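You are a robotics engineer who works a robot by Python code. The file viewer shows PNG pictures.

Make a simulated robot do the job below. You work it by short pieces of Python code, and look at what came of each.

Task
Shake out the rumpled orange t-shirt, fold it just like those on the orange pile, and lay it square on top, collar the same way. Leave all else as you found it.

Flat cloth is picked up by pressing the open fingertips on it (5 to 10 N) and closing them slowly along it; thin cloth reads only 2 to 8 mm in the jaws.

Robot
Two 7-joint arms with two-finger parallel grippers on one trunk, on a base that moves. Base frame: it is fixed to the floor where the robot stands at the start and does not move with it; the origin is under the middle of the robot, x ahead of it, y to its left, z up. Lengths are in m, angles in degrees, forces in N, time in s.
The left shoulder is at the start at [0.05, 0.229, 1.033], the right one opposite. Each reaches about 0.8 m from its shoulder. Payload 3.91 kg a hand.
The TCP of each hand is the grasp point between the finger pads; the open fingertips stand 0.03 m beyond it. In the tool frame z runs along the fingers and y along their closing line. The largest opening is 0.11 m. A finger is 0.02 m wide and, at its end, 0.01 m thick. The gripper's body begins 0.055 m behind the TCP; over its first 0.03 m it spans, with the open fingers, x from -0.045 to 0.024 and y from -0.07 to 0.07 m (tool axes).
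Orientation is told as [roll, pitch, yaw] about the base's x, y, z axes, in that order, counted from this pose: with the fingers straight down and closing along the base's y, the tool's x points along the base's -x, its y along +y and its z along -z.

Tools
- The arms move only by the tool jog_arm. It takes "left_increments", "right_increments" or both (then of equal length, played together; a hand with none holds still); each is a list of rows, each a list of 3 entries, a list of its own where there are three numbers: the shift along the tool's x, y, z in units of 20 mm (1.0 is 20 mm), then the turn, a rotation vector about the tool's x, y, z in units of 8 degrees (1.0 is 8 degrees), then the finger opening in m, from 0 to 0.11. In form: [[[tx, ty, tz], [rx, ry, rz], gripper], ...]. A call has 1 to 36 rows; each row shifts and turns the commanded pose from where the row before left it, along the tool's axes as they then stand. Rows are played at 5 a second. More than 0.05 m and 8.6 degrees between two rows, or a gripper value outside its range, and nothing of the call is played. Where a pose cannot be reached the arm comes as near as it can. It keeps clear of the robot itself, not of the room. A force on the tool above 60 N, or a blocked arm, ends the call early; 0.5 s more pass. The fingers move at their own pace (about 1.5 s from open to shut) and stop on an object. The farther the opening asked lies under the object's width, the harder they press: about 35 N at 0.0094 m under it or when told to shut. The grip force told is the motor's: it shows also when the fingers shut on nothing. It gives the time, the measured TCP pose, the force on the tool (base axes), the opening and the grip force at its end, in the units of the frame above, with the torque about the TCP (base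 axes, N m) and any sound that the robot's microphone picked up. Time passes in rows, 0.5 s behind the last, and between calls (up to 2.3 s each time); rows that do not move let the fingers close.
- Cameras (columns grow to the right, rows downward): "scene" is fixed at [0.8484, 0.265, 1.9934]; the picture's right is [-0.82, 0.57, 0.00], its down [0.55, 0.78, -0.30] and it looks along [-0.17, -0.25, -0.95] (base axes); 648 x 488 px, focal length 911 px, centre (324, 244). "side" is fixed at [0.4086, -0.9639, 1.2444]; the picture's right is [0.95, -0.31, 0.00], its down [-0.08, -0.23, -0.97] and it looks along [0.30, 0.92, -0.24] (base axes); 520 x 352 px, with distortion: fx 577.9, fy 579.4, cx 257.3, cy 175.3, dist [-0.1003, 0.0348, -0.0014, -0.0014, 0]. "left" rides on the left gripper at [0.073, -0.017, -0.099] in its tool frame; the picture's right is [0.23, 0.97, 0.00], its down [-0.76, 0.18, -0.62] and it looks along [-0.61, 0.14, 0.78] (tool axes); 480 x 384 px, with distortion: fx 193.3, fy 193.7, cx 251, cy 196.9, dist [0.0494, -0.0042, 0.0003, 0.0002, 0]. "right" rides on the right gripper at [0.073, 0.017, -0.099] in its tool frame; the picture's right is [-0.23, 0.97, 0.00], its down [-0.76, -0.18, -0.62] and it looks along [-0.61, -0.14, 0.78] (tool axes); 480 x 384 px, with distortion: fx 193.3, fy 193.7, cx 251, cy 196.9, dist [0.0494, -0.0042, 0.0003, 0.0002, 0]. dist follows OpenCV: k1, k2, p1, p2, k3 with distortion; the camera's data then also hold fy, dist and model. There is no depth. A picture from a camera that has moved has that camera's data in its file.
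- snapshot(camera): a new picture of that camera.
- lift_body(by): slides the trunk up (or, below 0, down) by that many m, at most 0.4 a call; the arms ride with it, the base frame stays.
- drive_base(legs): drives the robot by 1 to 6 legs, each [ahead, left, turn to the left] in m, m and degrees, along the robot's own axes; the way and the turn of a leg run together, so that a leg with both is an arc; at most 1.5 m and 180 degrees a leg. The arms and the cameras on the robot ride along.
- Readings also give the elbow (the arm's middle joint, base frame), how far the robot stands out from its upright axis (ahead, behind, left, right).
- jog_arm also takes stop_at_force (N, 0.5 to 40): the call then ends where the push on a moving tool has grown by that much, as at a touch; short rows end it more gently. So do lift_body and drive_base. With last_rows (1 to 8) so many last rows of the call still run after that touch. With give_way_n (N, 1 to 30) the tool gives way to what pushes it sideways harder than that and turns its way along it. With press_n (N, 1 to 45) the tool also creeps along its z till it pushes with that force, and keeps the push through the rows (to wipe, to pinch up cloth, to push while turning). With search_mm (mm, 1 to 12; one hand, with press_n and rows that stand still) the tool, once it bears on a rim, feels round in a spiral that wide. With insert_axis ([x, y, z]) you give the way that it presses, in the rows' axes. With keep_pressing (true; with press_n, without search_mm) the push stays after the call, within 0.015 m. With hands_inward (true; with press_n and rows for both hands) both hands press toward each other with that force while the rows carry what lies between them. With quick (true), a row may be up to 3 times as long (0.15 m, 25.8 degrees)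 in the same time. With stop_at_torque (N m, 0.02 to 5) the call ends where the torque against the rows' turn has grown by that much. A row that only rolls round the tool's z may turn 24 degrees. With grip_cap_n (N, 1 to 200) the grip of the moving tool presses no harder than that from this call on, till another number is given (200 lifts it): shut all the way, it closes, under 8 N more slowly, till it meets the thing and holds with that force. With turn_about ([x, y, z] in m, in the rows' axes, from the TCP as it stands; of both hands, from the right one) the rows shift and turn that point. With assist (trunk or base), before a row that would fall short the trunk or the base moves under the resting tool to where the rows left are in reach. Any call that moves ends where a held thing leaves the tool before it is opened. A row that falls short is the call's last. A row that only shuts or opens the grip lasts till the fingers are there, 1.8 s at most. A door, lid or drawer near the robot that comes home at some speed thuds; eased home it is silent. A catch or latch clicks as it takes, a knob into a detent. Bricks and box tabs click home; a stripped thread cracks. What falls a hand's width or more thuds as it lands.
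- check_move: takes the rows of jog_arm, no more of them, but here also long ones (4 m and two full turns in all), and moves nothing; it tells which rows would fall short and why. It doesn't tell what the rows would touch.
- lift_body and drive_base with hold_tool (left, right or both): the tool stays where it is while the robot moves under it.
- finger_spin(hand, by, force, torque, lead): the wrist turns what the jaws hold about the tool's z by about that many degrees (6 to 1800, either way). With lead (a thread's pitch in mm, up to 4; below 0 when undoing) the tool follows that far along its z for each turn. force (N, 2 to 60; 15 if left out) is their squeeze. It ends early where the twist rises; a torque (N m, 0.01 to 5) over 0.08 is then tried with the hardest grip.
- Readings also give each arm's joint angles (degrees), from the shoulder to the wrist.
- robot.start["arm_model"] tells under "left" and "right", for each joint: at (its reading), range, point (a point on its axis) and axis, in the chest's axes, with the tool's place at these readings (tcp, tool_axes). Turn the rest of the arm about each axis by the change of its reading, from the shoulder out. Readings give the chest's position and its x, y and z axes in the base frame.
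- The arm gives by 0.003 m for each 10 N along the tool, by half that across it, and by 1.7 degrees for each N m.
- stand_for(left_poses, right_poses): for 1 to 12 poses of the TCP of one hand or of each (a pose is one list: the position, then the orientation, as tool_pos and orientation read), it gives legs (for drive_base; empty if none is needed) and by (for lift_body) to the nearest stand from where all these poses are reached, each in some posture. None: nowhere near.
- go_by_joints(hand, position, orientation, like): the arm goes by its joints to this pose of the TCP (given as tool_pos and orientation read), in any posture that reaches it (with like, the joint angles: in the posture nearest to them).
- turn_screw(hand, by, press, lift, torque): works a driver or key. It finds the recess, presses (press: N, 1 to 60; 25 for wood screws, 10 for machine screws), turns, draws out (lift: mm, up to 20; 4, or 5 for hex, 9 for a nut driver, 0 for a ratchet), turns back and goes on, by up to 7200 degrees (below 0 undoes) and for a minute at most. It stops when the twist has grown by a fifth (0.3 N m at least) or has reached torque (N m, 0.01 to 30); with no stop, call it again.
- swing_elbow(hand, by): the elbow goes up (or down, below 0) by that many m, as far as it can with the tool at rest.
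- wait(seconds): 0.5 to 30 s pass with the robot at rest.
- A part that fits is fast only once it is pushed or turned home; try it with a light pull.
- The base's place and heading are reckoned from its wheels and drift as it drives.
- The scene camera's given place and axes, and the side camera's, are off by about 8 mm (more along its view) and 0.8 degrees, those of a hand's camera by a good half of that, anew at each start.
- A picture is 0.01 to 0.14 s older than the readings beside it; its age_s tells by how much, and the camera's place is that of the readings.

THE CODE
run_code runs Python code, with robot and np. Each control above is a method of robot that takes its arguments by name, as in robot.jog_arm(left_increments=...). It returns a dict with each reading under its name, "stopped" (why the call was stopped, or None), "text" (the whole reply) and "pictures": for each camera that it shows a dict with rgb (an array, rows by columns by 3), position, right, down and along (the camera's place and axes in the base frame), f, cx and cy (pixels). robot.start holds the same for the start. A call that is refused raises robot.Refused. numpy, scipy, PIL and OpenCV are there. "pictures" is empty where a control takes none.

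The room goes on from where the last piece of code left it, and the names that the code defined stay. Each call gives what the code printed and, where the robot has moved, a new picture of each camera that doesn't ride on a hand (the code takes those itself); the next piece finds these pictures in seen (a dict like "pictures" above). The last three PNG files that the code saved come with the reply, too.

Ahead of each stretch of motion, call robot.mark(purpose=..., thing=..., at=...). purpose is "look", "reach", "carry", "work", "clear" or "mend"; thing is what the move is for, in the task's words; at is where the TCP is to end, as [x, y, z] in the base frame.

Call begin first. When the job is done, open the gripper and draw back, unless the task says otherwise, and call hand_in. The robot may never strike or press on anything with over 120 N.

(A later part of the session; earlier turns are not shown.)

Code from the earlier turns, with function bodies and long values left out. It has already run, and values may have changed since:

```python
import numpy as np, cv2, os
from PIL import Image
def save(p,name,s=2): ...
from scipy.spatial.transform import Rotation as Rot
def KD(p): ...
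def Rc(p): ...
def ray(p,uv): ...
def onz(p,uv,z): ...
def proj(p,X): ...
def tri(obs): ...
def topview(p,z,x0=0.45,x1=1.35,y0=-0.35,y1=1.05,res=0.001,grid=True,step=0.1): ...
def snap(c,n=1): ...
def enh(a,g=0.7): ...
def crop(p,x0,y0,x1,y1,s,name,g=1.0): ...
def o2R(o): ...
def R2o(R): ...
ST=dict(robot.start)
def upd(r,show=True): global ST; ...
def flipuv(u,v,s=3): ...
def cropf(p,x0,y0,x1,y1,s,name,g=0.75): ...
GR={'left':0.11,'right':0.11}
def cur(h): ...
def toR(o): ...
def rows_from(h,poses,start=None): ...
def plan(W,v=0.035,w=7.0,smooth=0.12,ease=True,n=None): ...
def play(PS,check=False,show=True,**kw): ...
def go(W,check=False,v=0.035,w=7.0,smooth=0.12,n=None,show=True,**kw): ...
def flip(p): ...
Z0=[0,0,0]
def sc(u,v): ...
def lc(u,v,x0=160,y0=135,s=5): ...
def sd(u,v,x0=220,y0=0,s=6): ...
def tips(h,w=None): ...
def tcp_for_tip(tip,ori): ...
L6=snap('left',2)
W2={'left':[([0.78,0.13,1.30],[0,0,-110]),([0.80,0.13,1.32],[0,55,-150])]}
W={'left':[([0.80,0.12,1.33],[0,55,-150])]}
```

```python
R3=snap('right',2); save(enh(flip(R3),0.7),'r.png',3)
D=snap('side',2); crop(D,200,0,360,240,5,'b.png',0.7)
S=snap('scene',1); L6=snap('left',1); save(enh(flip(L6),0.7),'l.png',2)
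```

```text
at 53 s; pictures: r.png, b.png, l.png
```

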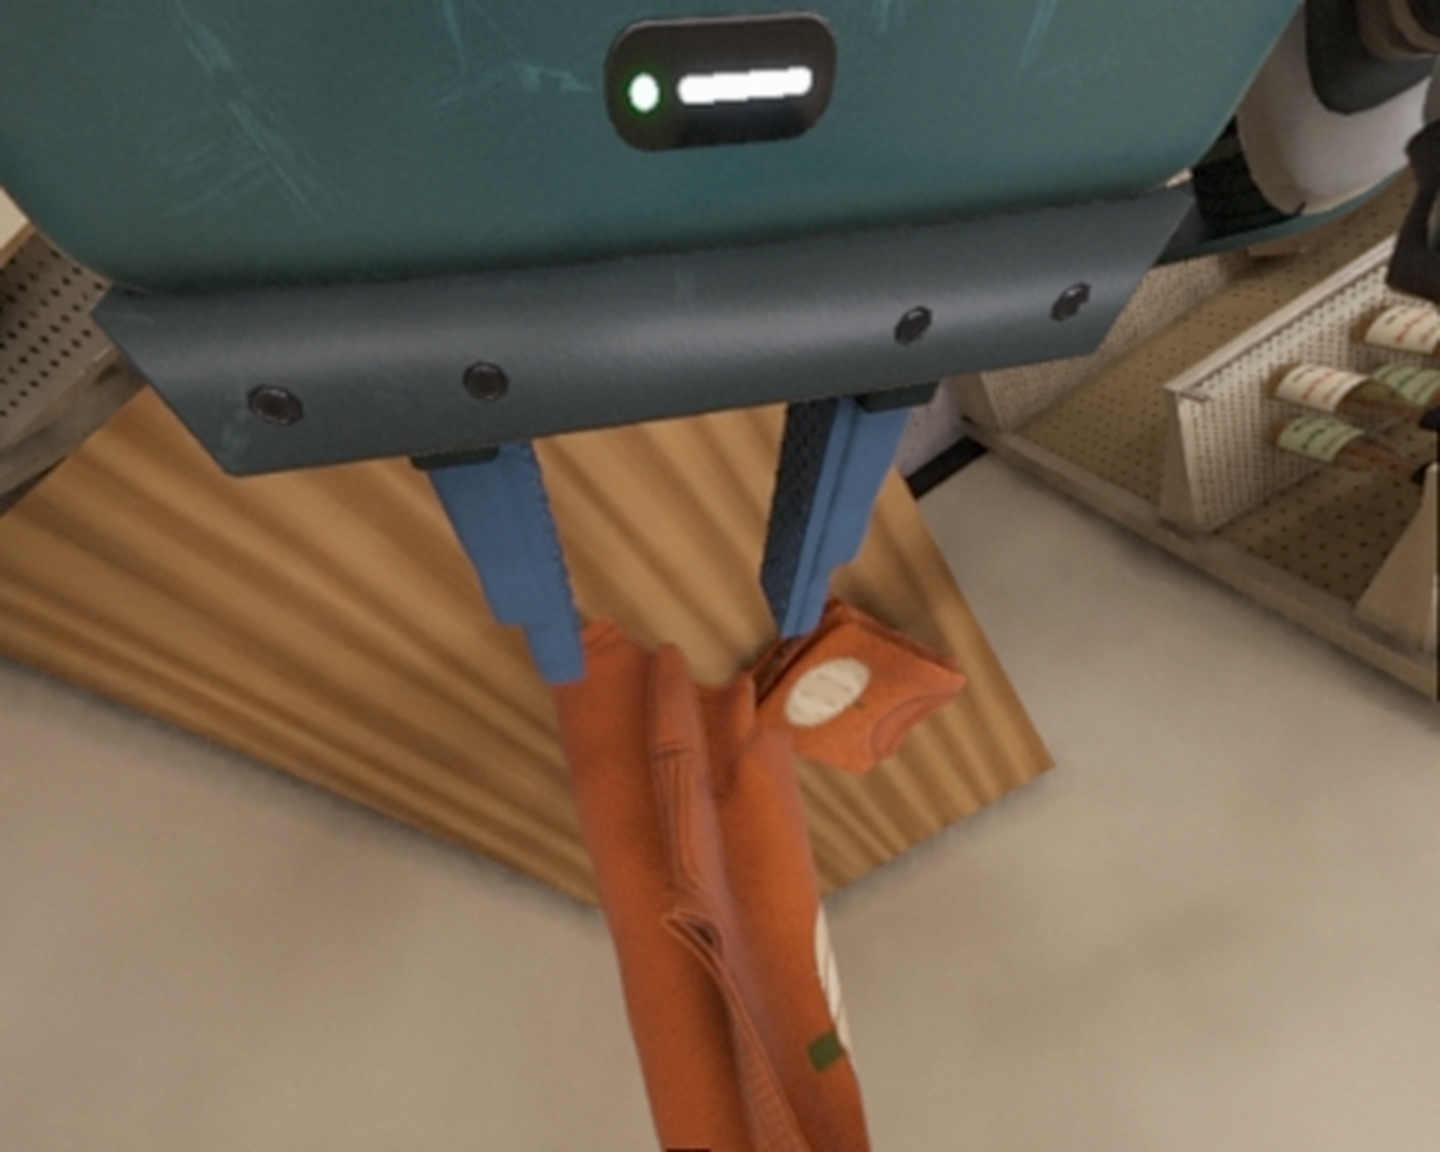

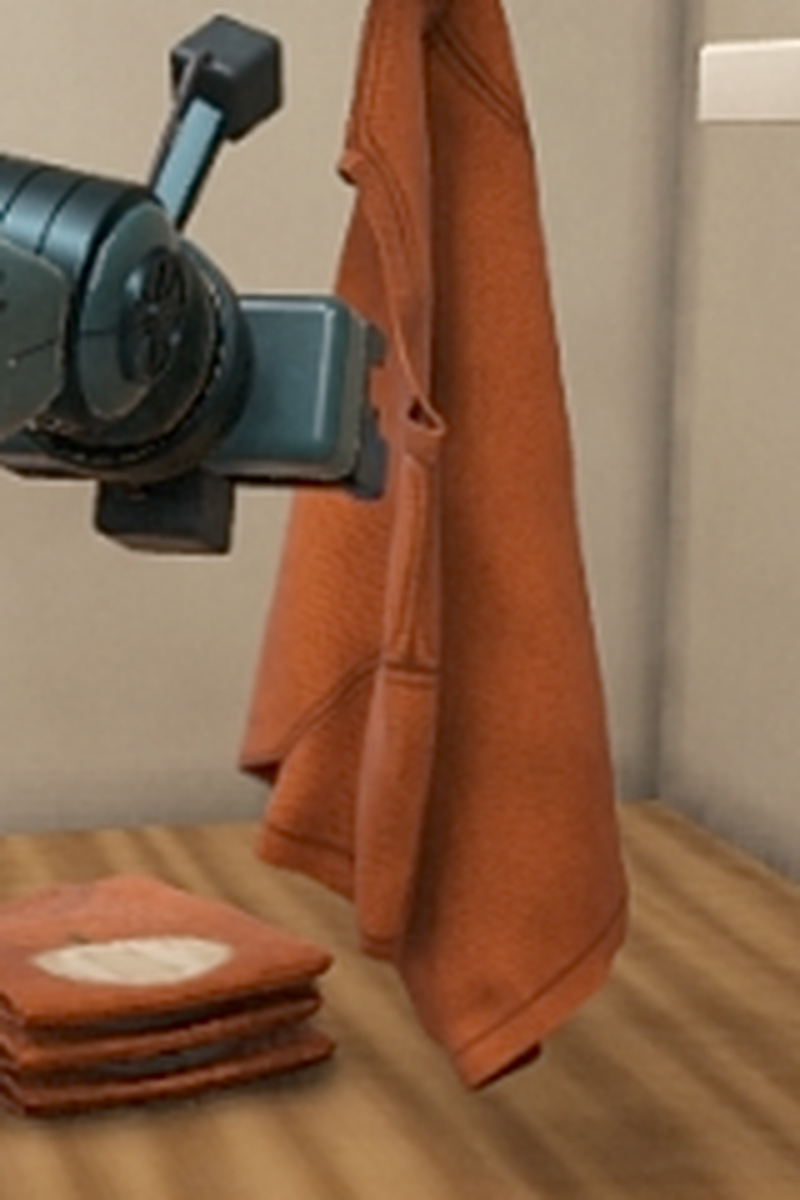

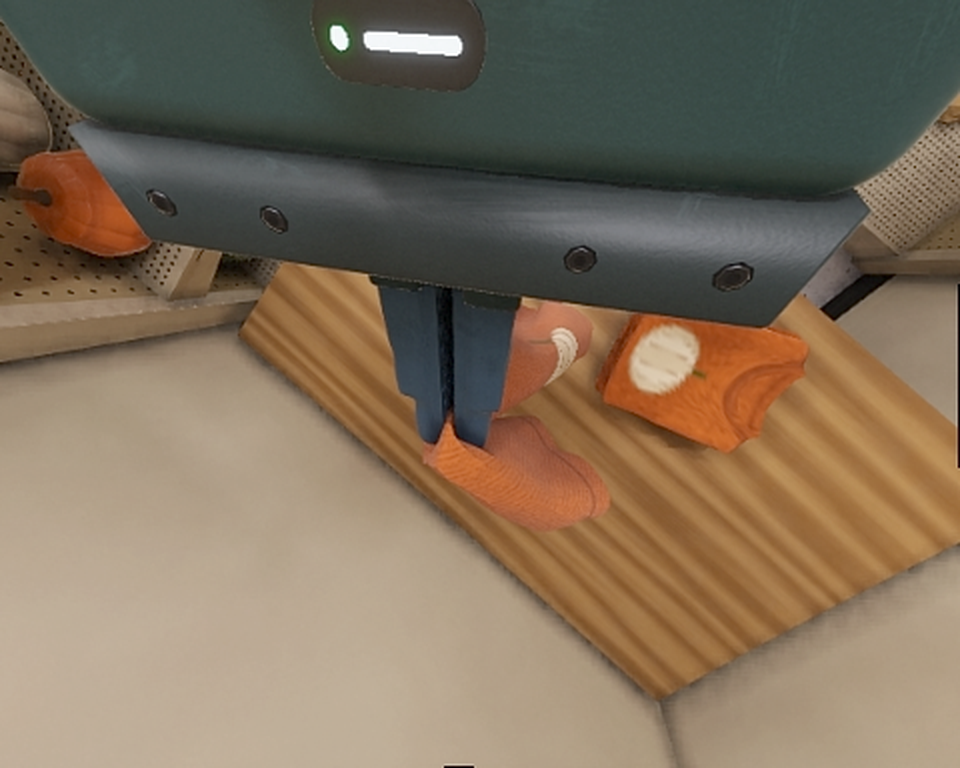

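```python
f=lambda u,v: sd(u,v,200,0,5)
A,e=tri([(R3,flipuv(674,755)),(D,f(410,668))]); print(A,e)
print('neck',tri([(R3,flipuv(668,920)),(D,f(440,428))]))
print('cuff',tri([(R3,flipuv(665,648)),(D,f(378,955))]))
print('hem',tri([(R3,flipuv(605,620)),(D,f(475,1088))]))
print(np.array(ST['left_tool_pos'])+cur('left')[1][:,2]*0.02)
oriR=[0,65,-115]; zt=o2R(oriR)[:,2]
robot.mark(purpose='reach',thing="t-shirt's other shoulder",at=(A-zt*0.01).tolist())
W={'right':[(A-zt*0.075,oriR,0.045)]}
go(W,check=True)
r=go(W)
R4=snap('right',1); save(enh(flip(R4),0.7),'r.png',3)
D4=snap('side',1); crop(D4,200,0,360,240,5,'b.png',0.7)
```

```text
[0.7848 0.0521 1.0542] [0.0013, 0.0013]
neck (array([0.7807, 0.0134, 1.1475]), [0.0019, 0.0019])
cuff (array([0.791 , 0.0932, 0.9307]), [0.002, 0.002])
hem (array([0.8272, 0.0756, 0.8764]), [0.0022, 0.0022])
[0.815  0.1278 1.3182]
6 rows; every row is in reach
t 54.5 stopped: None
  left [0.8007, 0.1202, 1.3296] [0.5, 54.7, -149.7] F [-0.1, -1.0, 0.0] w 0.0026 gf 34.8 elb [0.512, 0.295, 1.3831]
  right [0.7549, -0.0085, 1.0851] [0.0, 65.0, -114.7] F [-0.5, 0.7, 0.5] w 0.0466 gf 0.1 elb [0.4959, -0.401, 1.159]
  | right joints allow a turn about the tool's z of: [280.0, -150.0]
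at 55 s; pictures: scene, side, r.png, b.png
```

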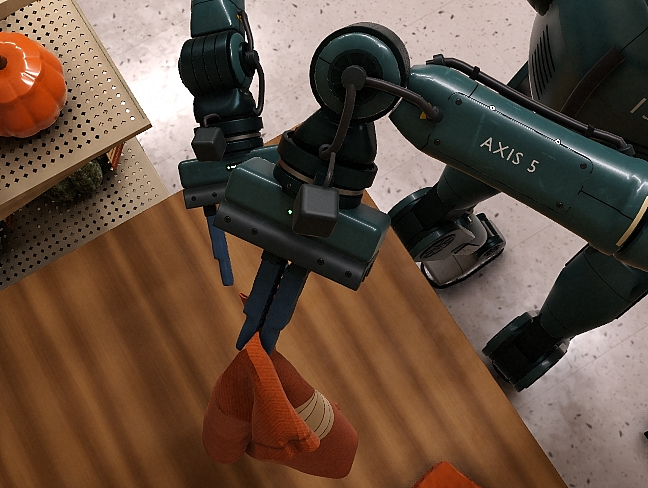

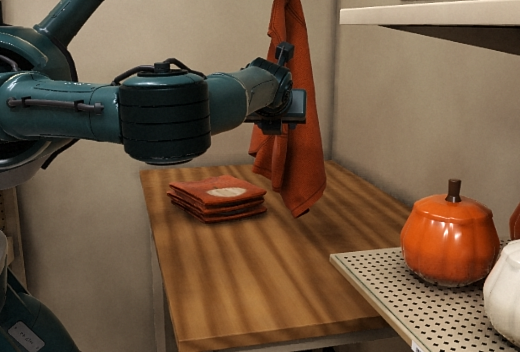

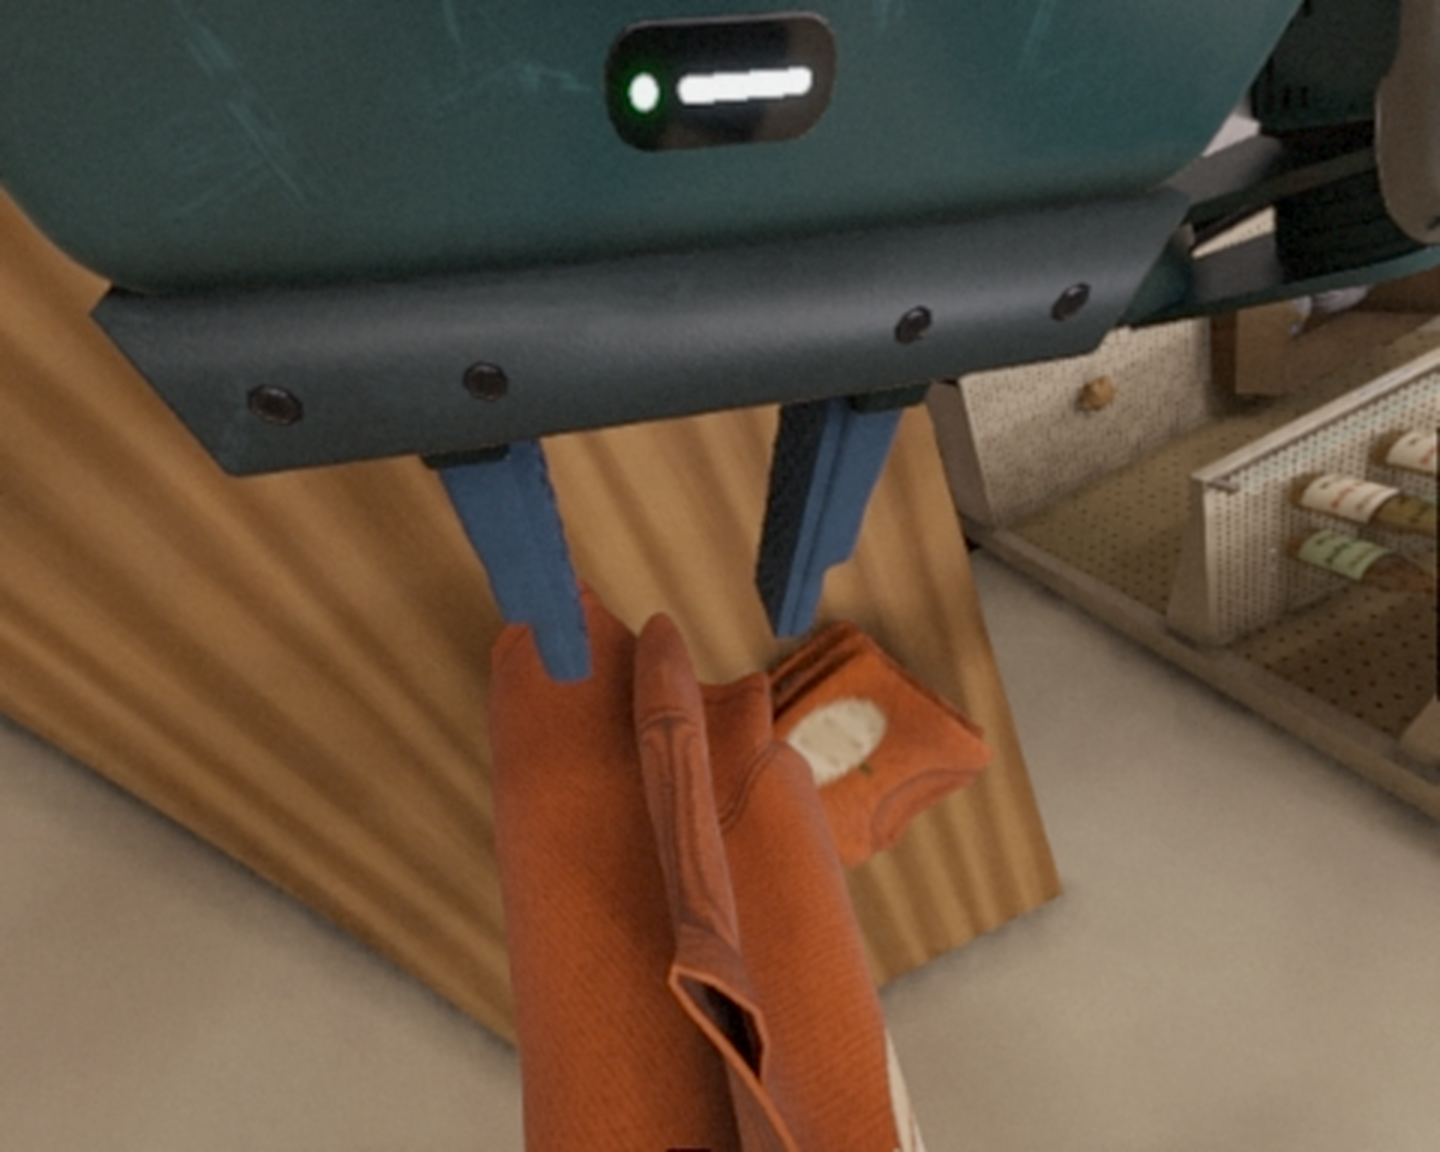

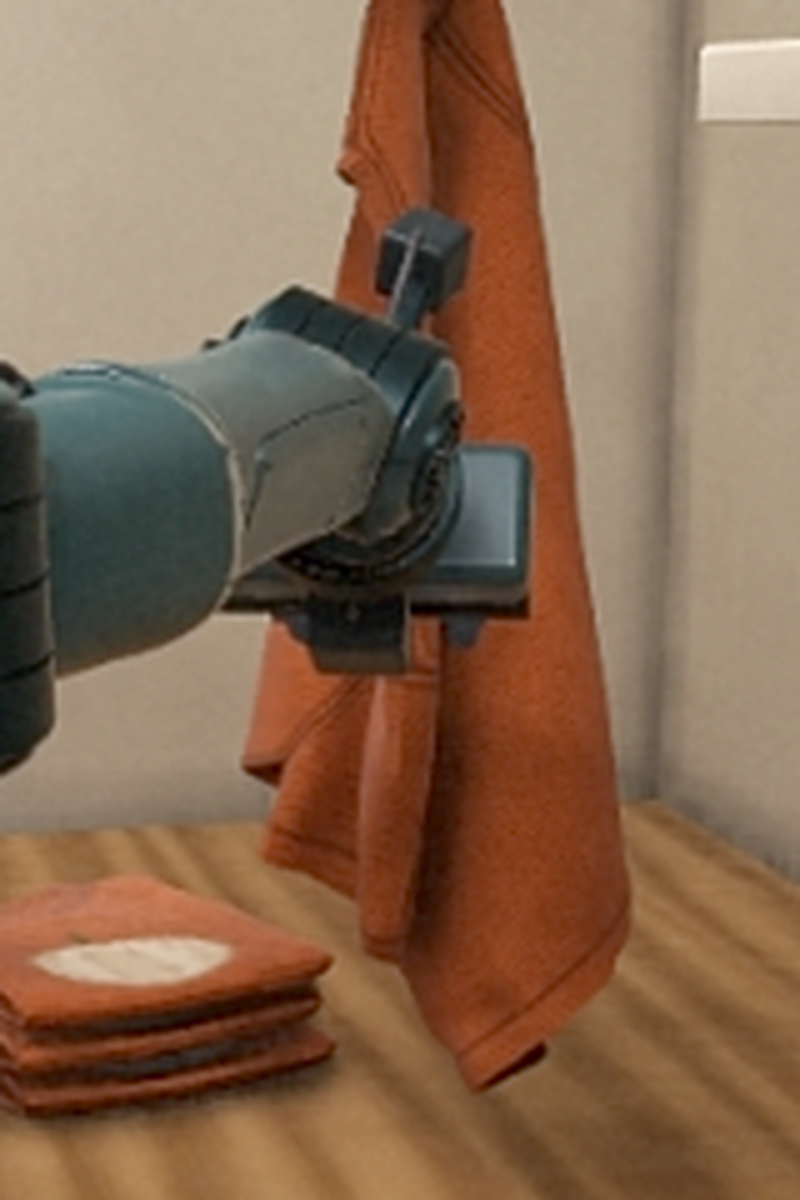

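```python
A2,e=tri([(R3,flipuv(674,755)),(R4,flipuv(668,716))]); print(A2,e)
A3,e=tri([(R3,flipuv(674,755)),(R4,flipuv(668,716)),(D,f(410,668))]); print(A3,e)
A=(A2+A3)/2
W={'right':[(A-zt*0.005,oriR,0.04)]}
r=go(W,v=0.018)
R5=snap('right',1); cropf(R5,140,120,320,330,5,'r.png',0.65)
L6=snap('left',1)
```

```text
[0.7872 0.0556 1.0491] [0.0018, 0.0018]
[0.7851 0.0506 1.0543] [0.0022, 0.0019, 0.0006]
t 56.3 stopped: None
  left [0.8009, 0.1196, 1.329] [0.1, 55.1, -150.0] F [-0.3, -1.4, -0.2] w 0.0026 gf 35.2 elb [0.5111, 0.294, 1.385]
  right [0.7843, 0.0485, 1.0537] [0.0, 65.0, -114.7] F [-0.6, 0.6, 0.3] w 0.0407 gf 0.1 elb [0.543, -0.356, 1.155]
  | right joints allow a turn about the tool's z of: [310.0, -160.0]
at 57 s; pictures: scene, side, r.png
```

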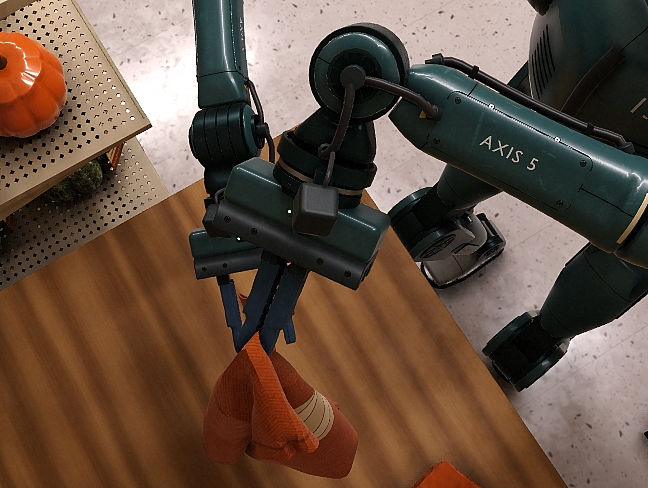

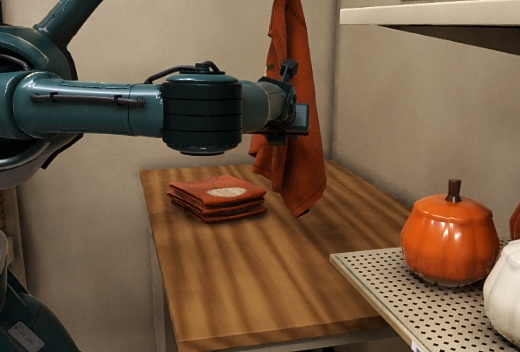

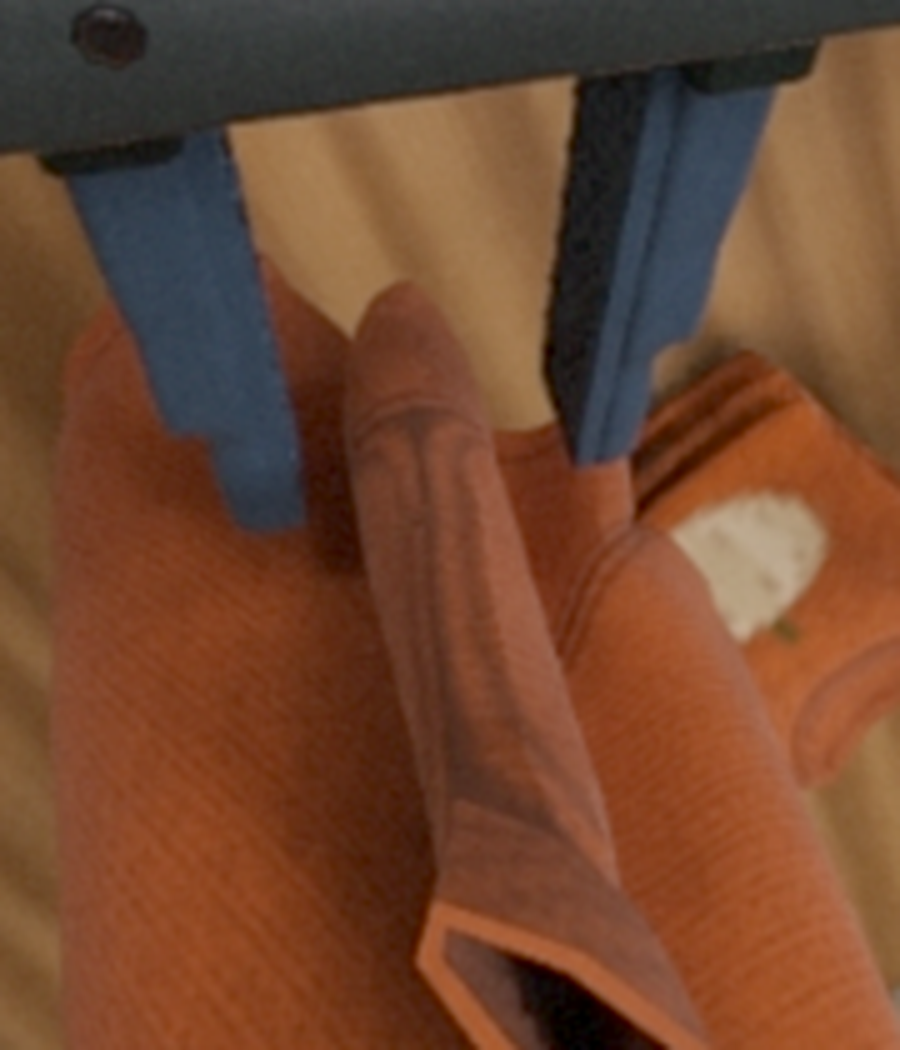

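```python
A4,e=tri([(R5,lc(418,405,140,120,5)),(R4,flipuv(668,716)),(R3,flipuv(674,755))]); p,R=cur('right'); loc=R.T@(A4-p); print(A4,e,loc)
dz=float(np.clip(loc[2]-0.007,-0.005,0.012))
r=upd(robot.jog_arm(right_increments=[[[0,0,dz/0.02],Z0,0.03],[Z0,Z0,0.0]])); GR['right']=0.0
R5=snap('right',1); cropf(R5,140,120,320,330,4,'r.png',0.65)
pl,Rl=cur('left'); pr,Rr=cur('right')
print('span',np.linalg.norm((pl+Rl[:,2]*0.02)-(pr+Rr[:,2]*0.02)))
```

```text
[0.79   0.0597 1.0445] [0.0014, 0.0018, 0.0024] [-0.003   0.0005  0.0153]
t 58.2 stopped: None
  left [0.8009, 0.1198, 1.329] [0.2, 55.1, -150.0] F [-0.3, -1.2, -0.2] w 0.0026 gf 35.3 elb [0.5111, 0.294, 1.385]
  right [0.7875, 0.0554, 1.0504] [0.0, 65.0, -115.1] F [-0.7, 0.7, 0.5] w 0.0022 gf 35.4 elb [0.5481, -0.3498, 1.1561]
  | right joints allow a turn about the tool's z of: [310.0, -160.0]
span 0.2819731230696665
at 58 s; pictures: scene, side, r.png
```

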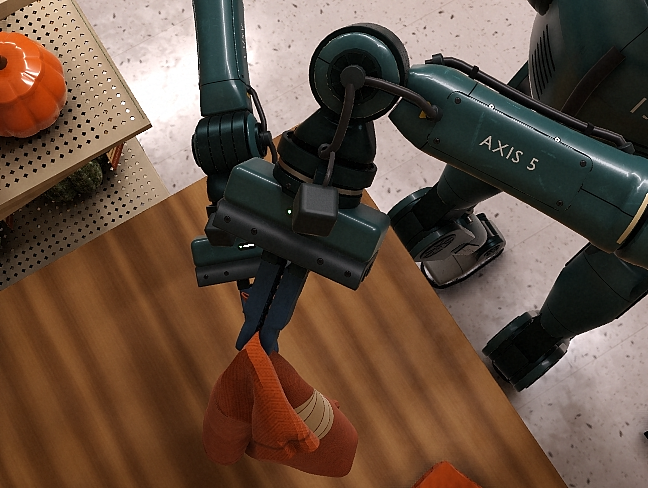

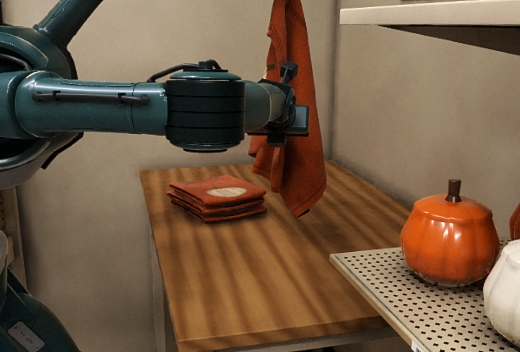

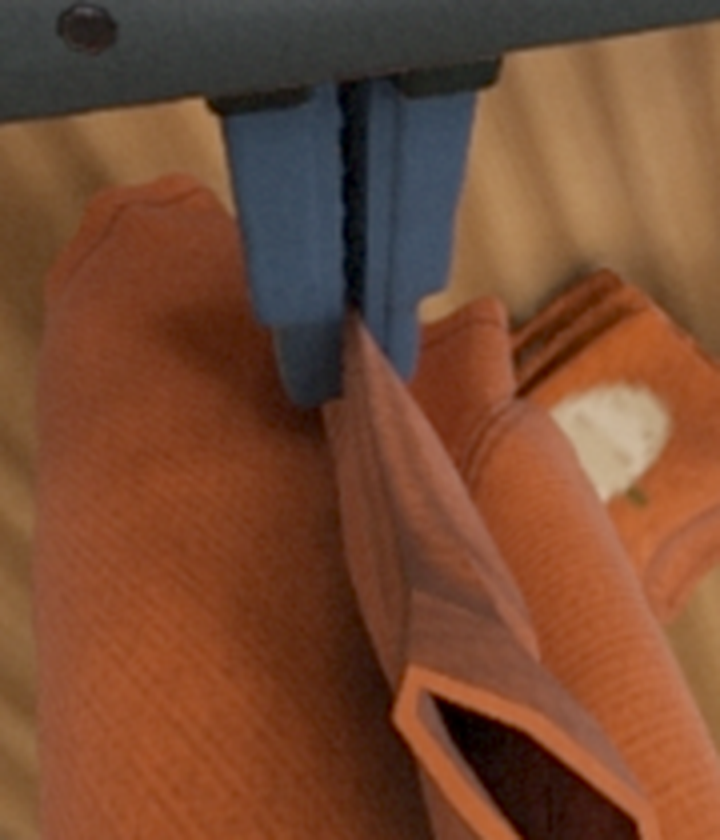

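```python
def Ry(a): return Rot.from_euler('y',a,degrees=True).as_matrix()
def Rx(a): return Rot.from_euler('x',a,degrees=True).as_matrix()
def Rz(a): return Rot.from_euler('z',a,degrees=True).as_matrix()
def hold(h,grip,fwd,yaw=0,out=None):
    out={'left':5,'right':18}[h] if out is None else out
    R=Rz(yaw)@Ry(-fwd)@o2R([0,out if h=='left' else -out,-90])
    return (np.array(grip,float)-R[:,2]*0.02,R)
print(hold('left',[0,0,0],40)[1][:,2],hold('right',[0,0,0],40)[1][:,2])
YC=0.025; HS=0.137
robot.mark(purpose='work',thing='t-shirt: spread by the shoulders and shake out',at=[0.79,YC-HS,1.29])
W={'left':[hold('left',[0.80,YC+HS,1.28],40)],'right':[hold('right',[0.80,YC-HS,1.28],40)]}
PS=plan(W,w=6)
print([round(float(np.linalg.norm(a[0]+a[1][:,2]*.02-b[0]-b[1][:,2]*.02)),3) for a,b in zip(PS['left'],PS['right'])])
r=play(PS,check=True)
```

```text
[ 0.6403  0.0872 -0.7631] [ 0.6113 -0.309  -0.7286]
[0.276, 0.264, 0.252, 0.241, 0.231, 0.224, 0.219, 0.217, 0.217, 0.221, 0.226, 0.234, 0.244, 0.256, 0.268, 0.274]
16 rows; every row is in reach
at 58 s; pictures: scene, side
```

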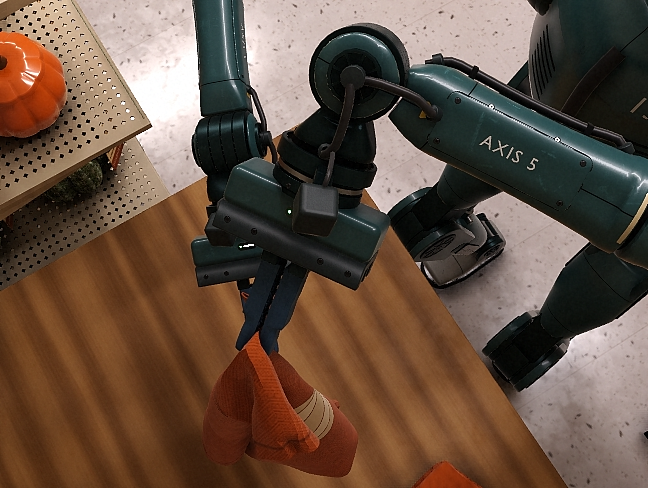

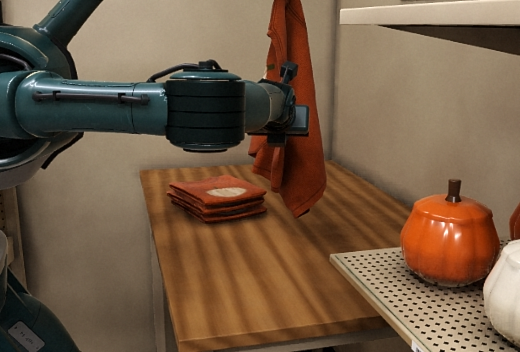

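```python
r=play(PS); print(ST['left_joint angles'],ST['right_joint angles'])
R5=snap('right',1); L6=snap('left',1)
Image.fromarray(enh(np.hstack([flip(L6),flip(R5)]),0.7)).resize((1920,768),Image.LANCZOS).save('lr.png')
```

```text
t 62.0 stopped: None
  left [0.7864, 0.1605, 1.2958] [40.0, 3.6, -86.9] F [-0.1, -1.2, 0.2] w 0.0026 gf 35.0 elb [0.5149, 0.3929, 1.362]
  right [0.7885, -0.1052, 1.2955] [41.5, -13.8, -101.7] F [1.2, 1.3, -0.8] w 0.0022 gf 34.9 elb [0.4921, -0.2781, 1.367]
  | left joints allow a turn about the tool's z of: [140.0, -200.0]
  | right joints allow a turn about the tool's z of: [200.0, -130.0]
[135.9, 20.6, -100.4, 81.6, 94.4, -86.8, -29.7] [140.5, 26.6, -109.0, 85.3, -89.3, 91.8, -33.3]
at 63 s; pictures: scene, side, lr.png
```

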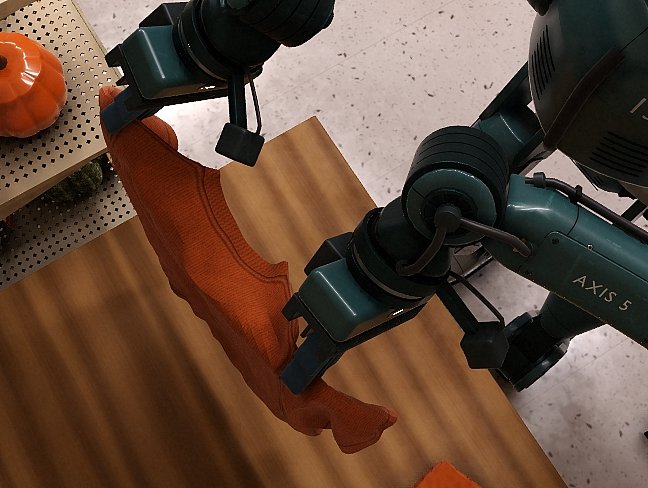

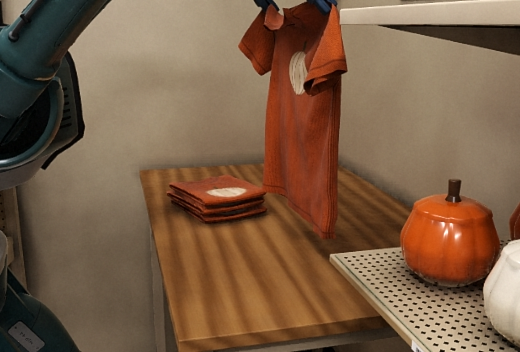

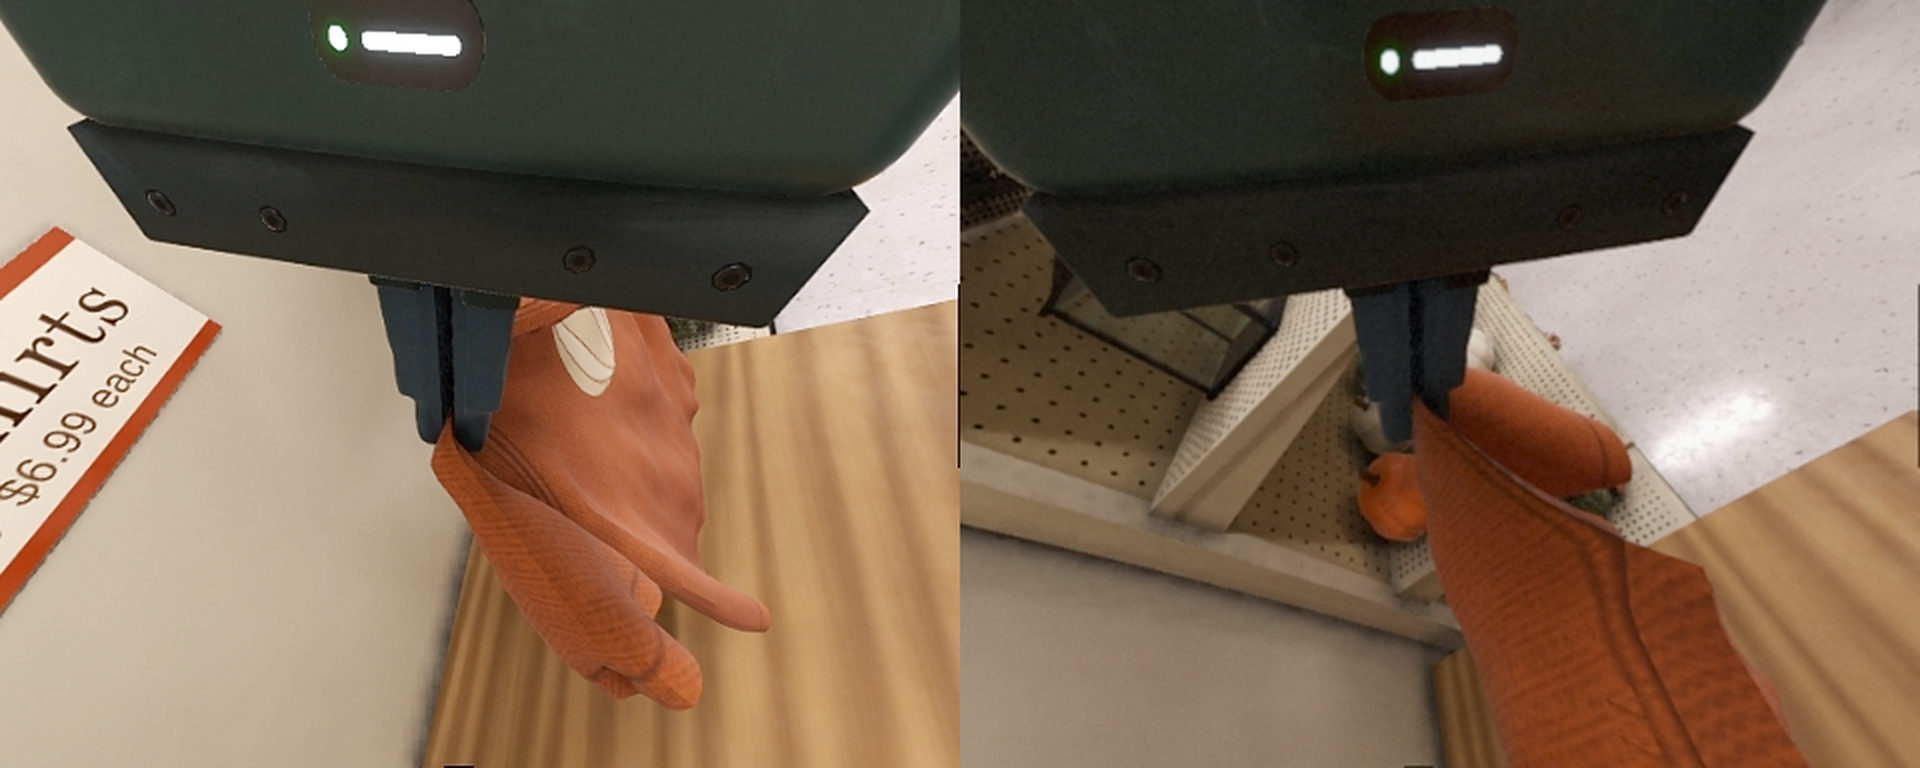

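```python
seq=[(-0.04,0.05),(0.04,-0.015),(0.04,-0.015),(-0.04,0.05),(0.04,-0.015),(0.04,-0.015),(-0.04,0.05),(0.04,-0.015),(0.04,-0.015),(0.045,-0.015),(0.05,-0.015)]
PS={h:[(cur(h)[0]+np.array([dx,0,dz]),cur(h)[1],0.0) for dx,dz in seq] for h in('left','right')}
r=play(PS,check=True)
r=play(PS,quick=True)
```

```text
11 rows; every row is in reach
t 66.8 stopped: None
  left [0.8379, 0.1601, 1.2805] [40.0, 3.8, -86.9] F [0.0, -1.0, 0.1] w 0.0026 gf 34.8 elb [0.5369, 0.372, 1.347]
  right [0.8396, -0.1055, 1.279] [41.3, -13.9, -101.7] F [1.7, 1.5, -0.9] w 0.0022 gf 34.7 elb [0.5163, -0.2559, 1.3561]
  | left joints allow a turn about the tool's z of: [130.0, -210.0]
  | right joints allow a turn about the tool's z of: [210.0, -130.0]
at 67 s; pictures: scene, side
```

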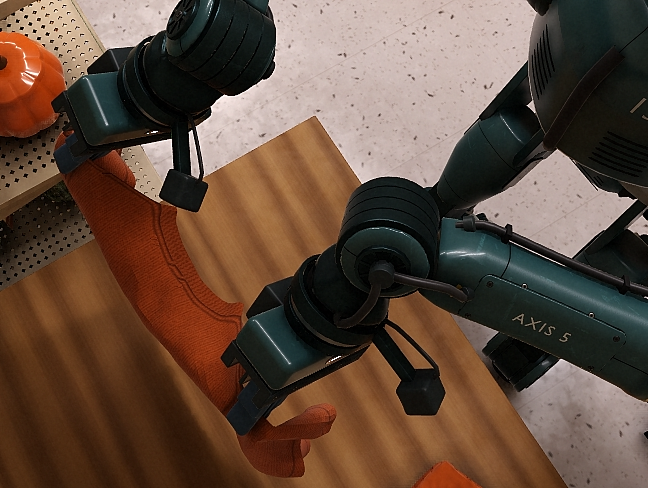

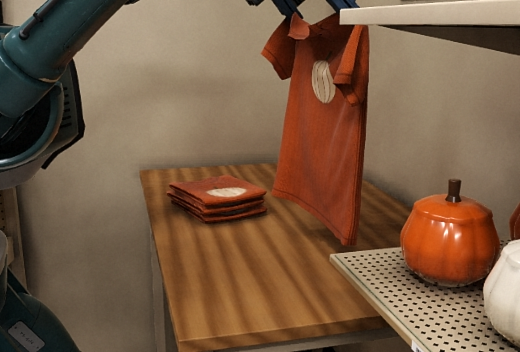

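```python
D=snap('side',2); crop(D,220,0,390,260,5,'b.png',0.7)
R5=snap('right',1); L6=snap('left',1); S=snap('scene')
Image.fromarray(enh(np.hstack([flip(L6),flip(R5)]),0.7)).resize((1920,768),Image.LANCZOS).save('lr.png')
```

```text
at 70 s; pictures: b.png, lr.png
```

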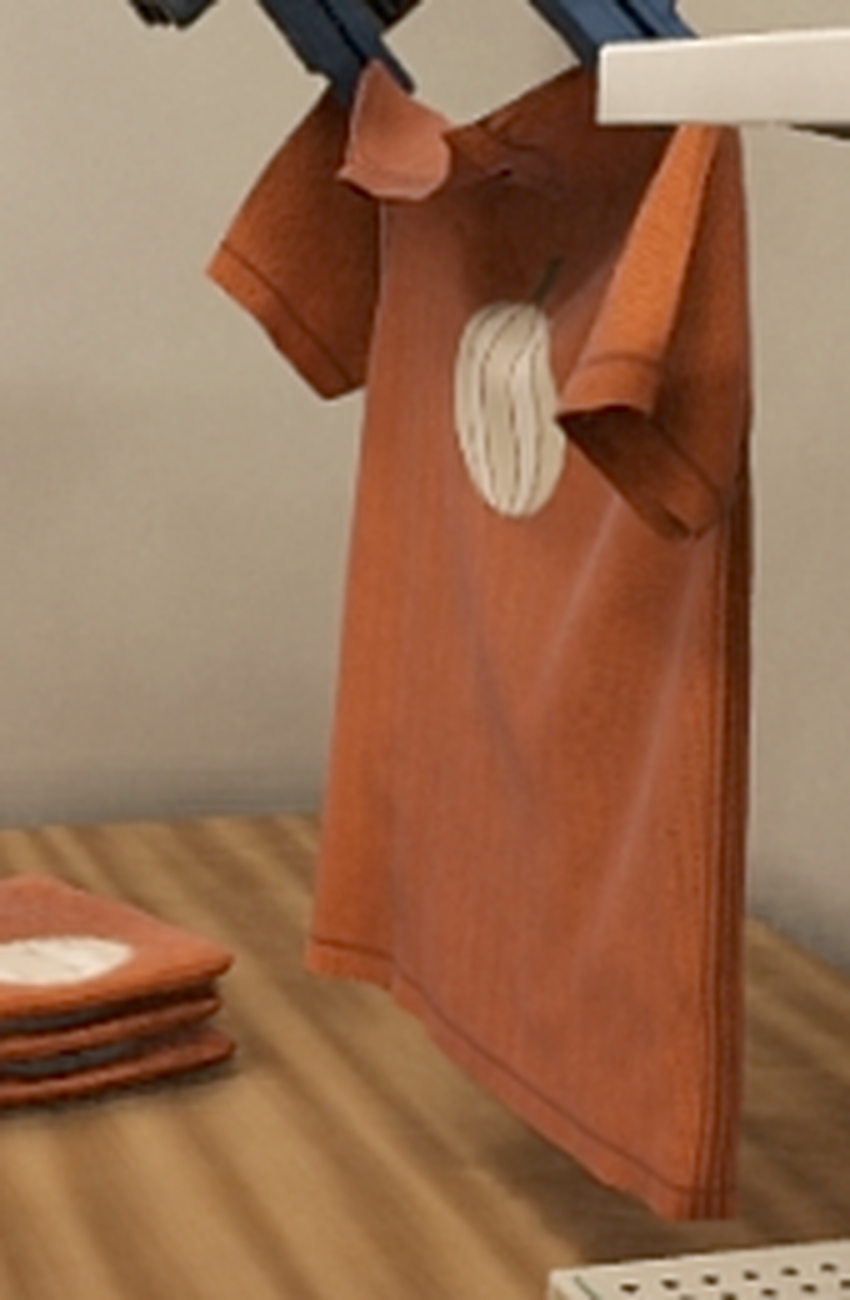

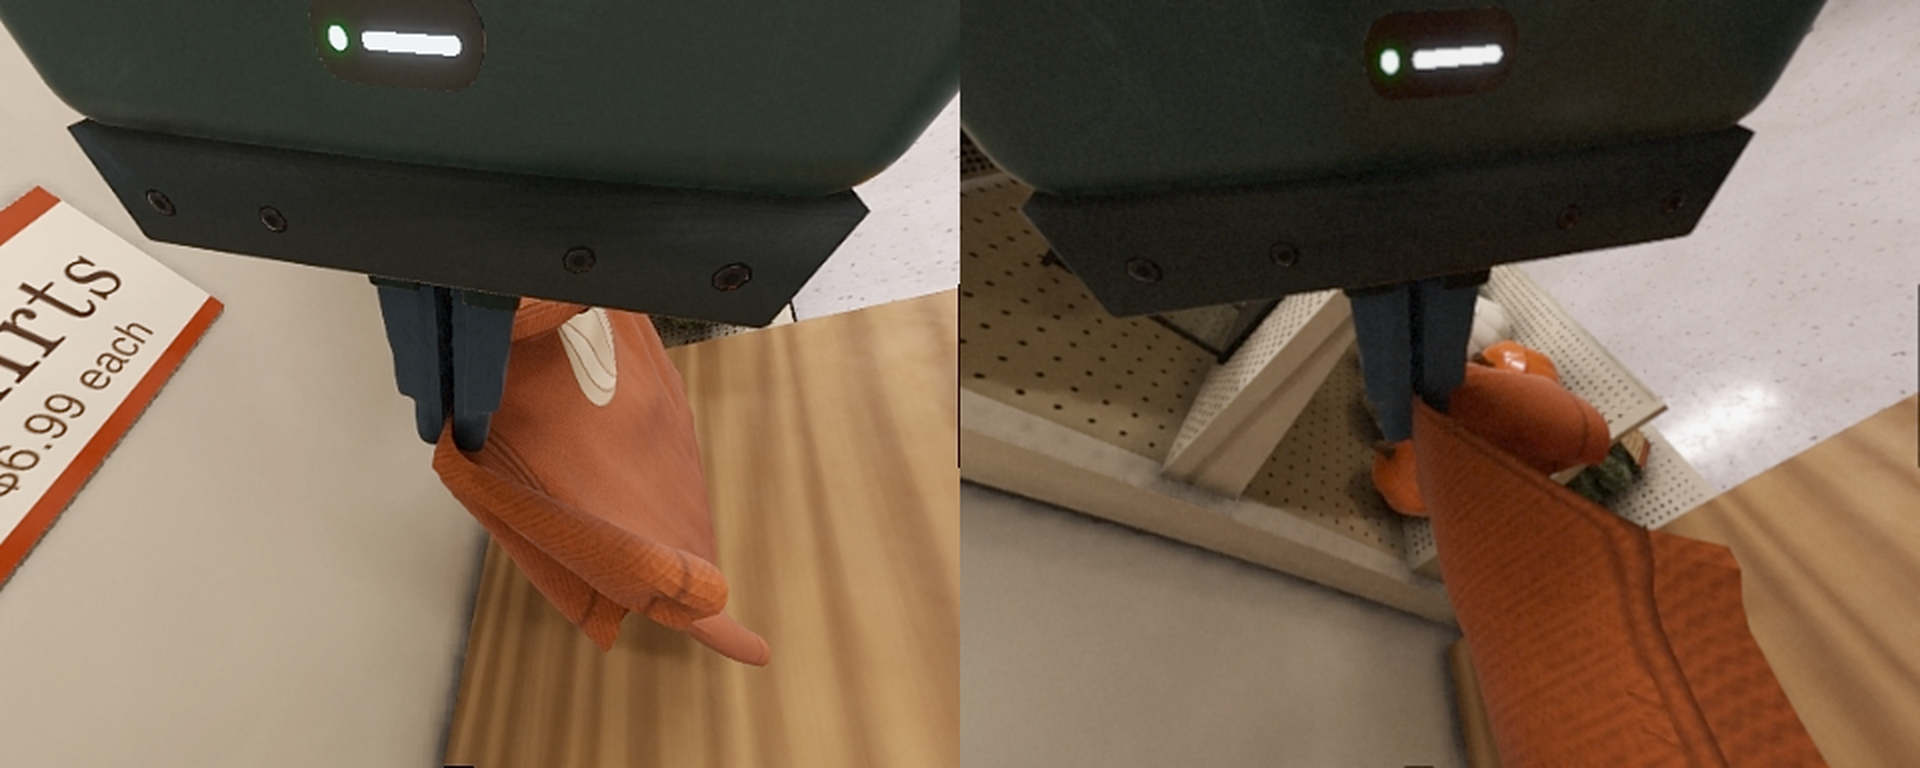

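```python
f=lambda u,v: sd(u,v,220,0,5)
print('hem L',tri([(D,f(308,970)),(L6,flipuv(768,660,2))]))
for nm,uv,y in [('hemR',(715,1218),-0.115),('hemL',(308,970),0.17)]:
    o,d=ray(D,f(*uv)); print(nm,o+d*(y-o[1])/d[1])
HS=0.138
def both(x,z,fwd,yaw=-3,outL=None,outR=None,hs=None,g=0.0):
    hs=hs or HS
    u=Rz(yaw)@np.array([0,1,0.]); c=np.array([x,YC,z])
    return hold('left',c+u*hs,fwd,yaw,outL)+(g,),hold('right',c-u*hs,fwd,yaw,outR)+(g,)
way=[both(0.97,1.215,52),both(0.93,1.16,52),both(0.78,1.02,45,outL=8,outR=20),both(0.65,0.905,35,outL=10,outR=22),both(0.585,0.85,28,outL=10,outR=22),both(0.575,0.822,25,outL=10,outR=22)]
W={'left':[w[0] for w in way],'right':[w[1] for w in way]}
PS=plan(W,v=0.028)
r=play(PS,check=True)
```

```text
hem L (array([0.833 , 0.1804, 0.8965]), [0.0011, 0.0011])
hemR [ 0.8784 -0.115   0.882 ]
hemL [0.8304 0.17   0.8997]
27 rows; every row is in reach
at 70 s; pictures: scene, side
```

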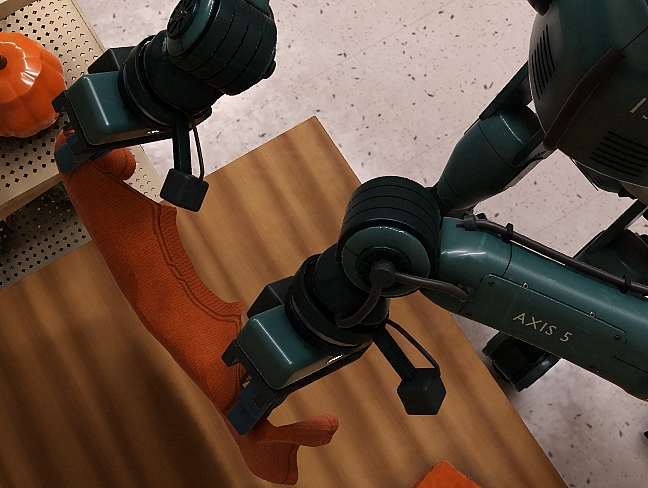

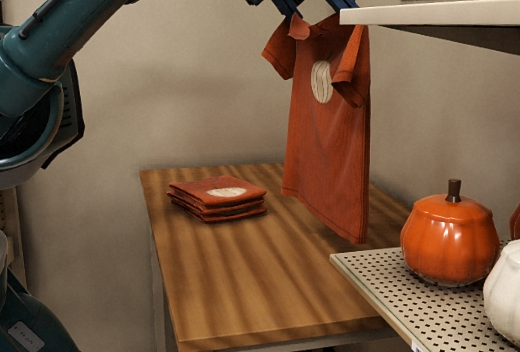

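```python
YC=0.018
way=[both(1.0,1.22,55),both(0.965,1.17,54),both(0.80,1.03,45,outL=10,outR=22),both(0.665,0.915,36,outL=14,outR=26)]
W={'left':[w[0] for w in way],'right':[w[1] for w in way]}
PS=plan(W,v=0.028)
r=play(PS,check=True)
if 'every row' in r['text']:
    robot.mark(purpose='work',thing='t-shirt: lay it flat, face down',at=[0.57,-0.12,0.84])
    r=play(PS)
    R5=snap('right',1); L6=snap('left',1)
    Image.fromarray(enh(np.hstack([flip(L6),flip(R5)]),0.7)).resize((1920,768),Image.LANCZOS).save('lr.png')
```

```text
24 rows; every row is in reach
t 74.9 stopped: None
  left [0.6603, 0.1514, 0.931] [36.8, 11.5, -84.8] F [0.1, -1.1, 0.3] w 0.0026 gf 34.5 elb [0.597, 0.3602, 1.241]
  right [0.6468, -0.1098, 0.9297] [39.1, -20.7, -109.0] F [1.8, 1.0, -1.0] w 0.0022 gf 35.0 elb [0.5811, -0.2569, 1.2519]
  | left joints allow a turn about the tool's z of: [220.0, -170.0]
  | right joints allow a turn about the tool's z of: [160.0, -210.0]
at 75 s; pictures: scene, side, lr.png
```

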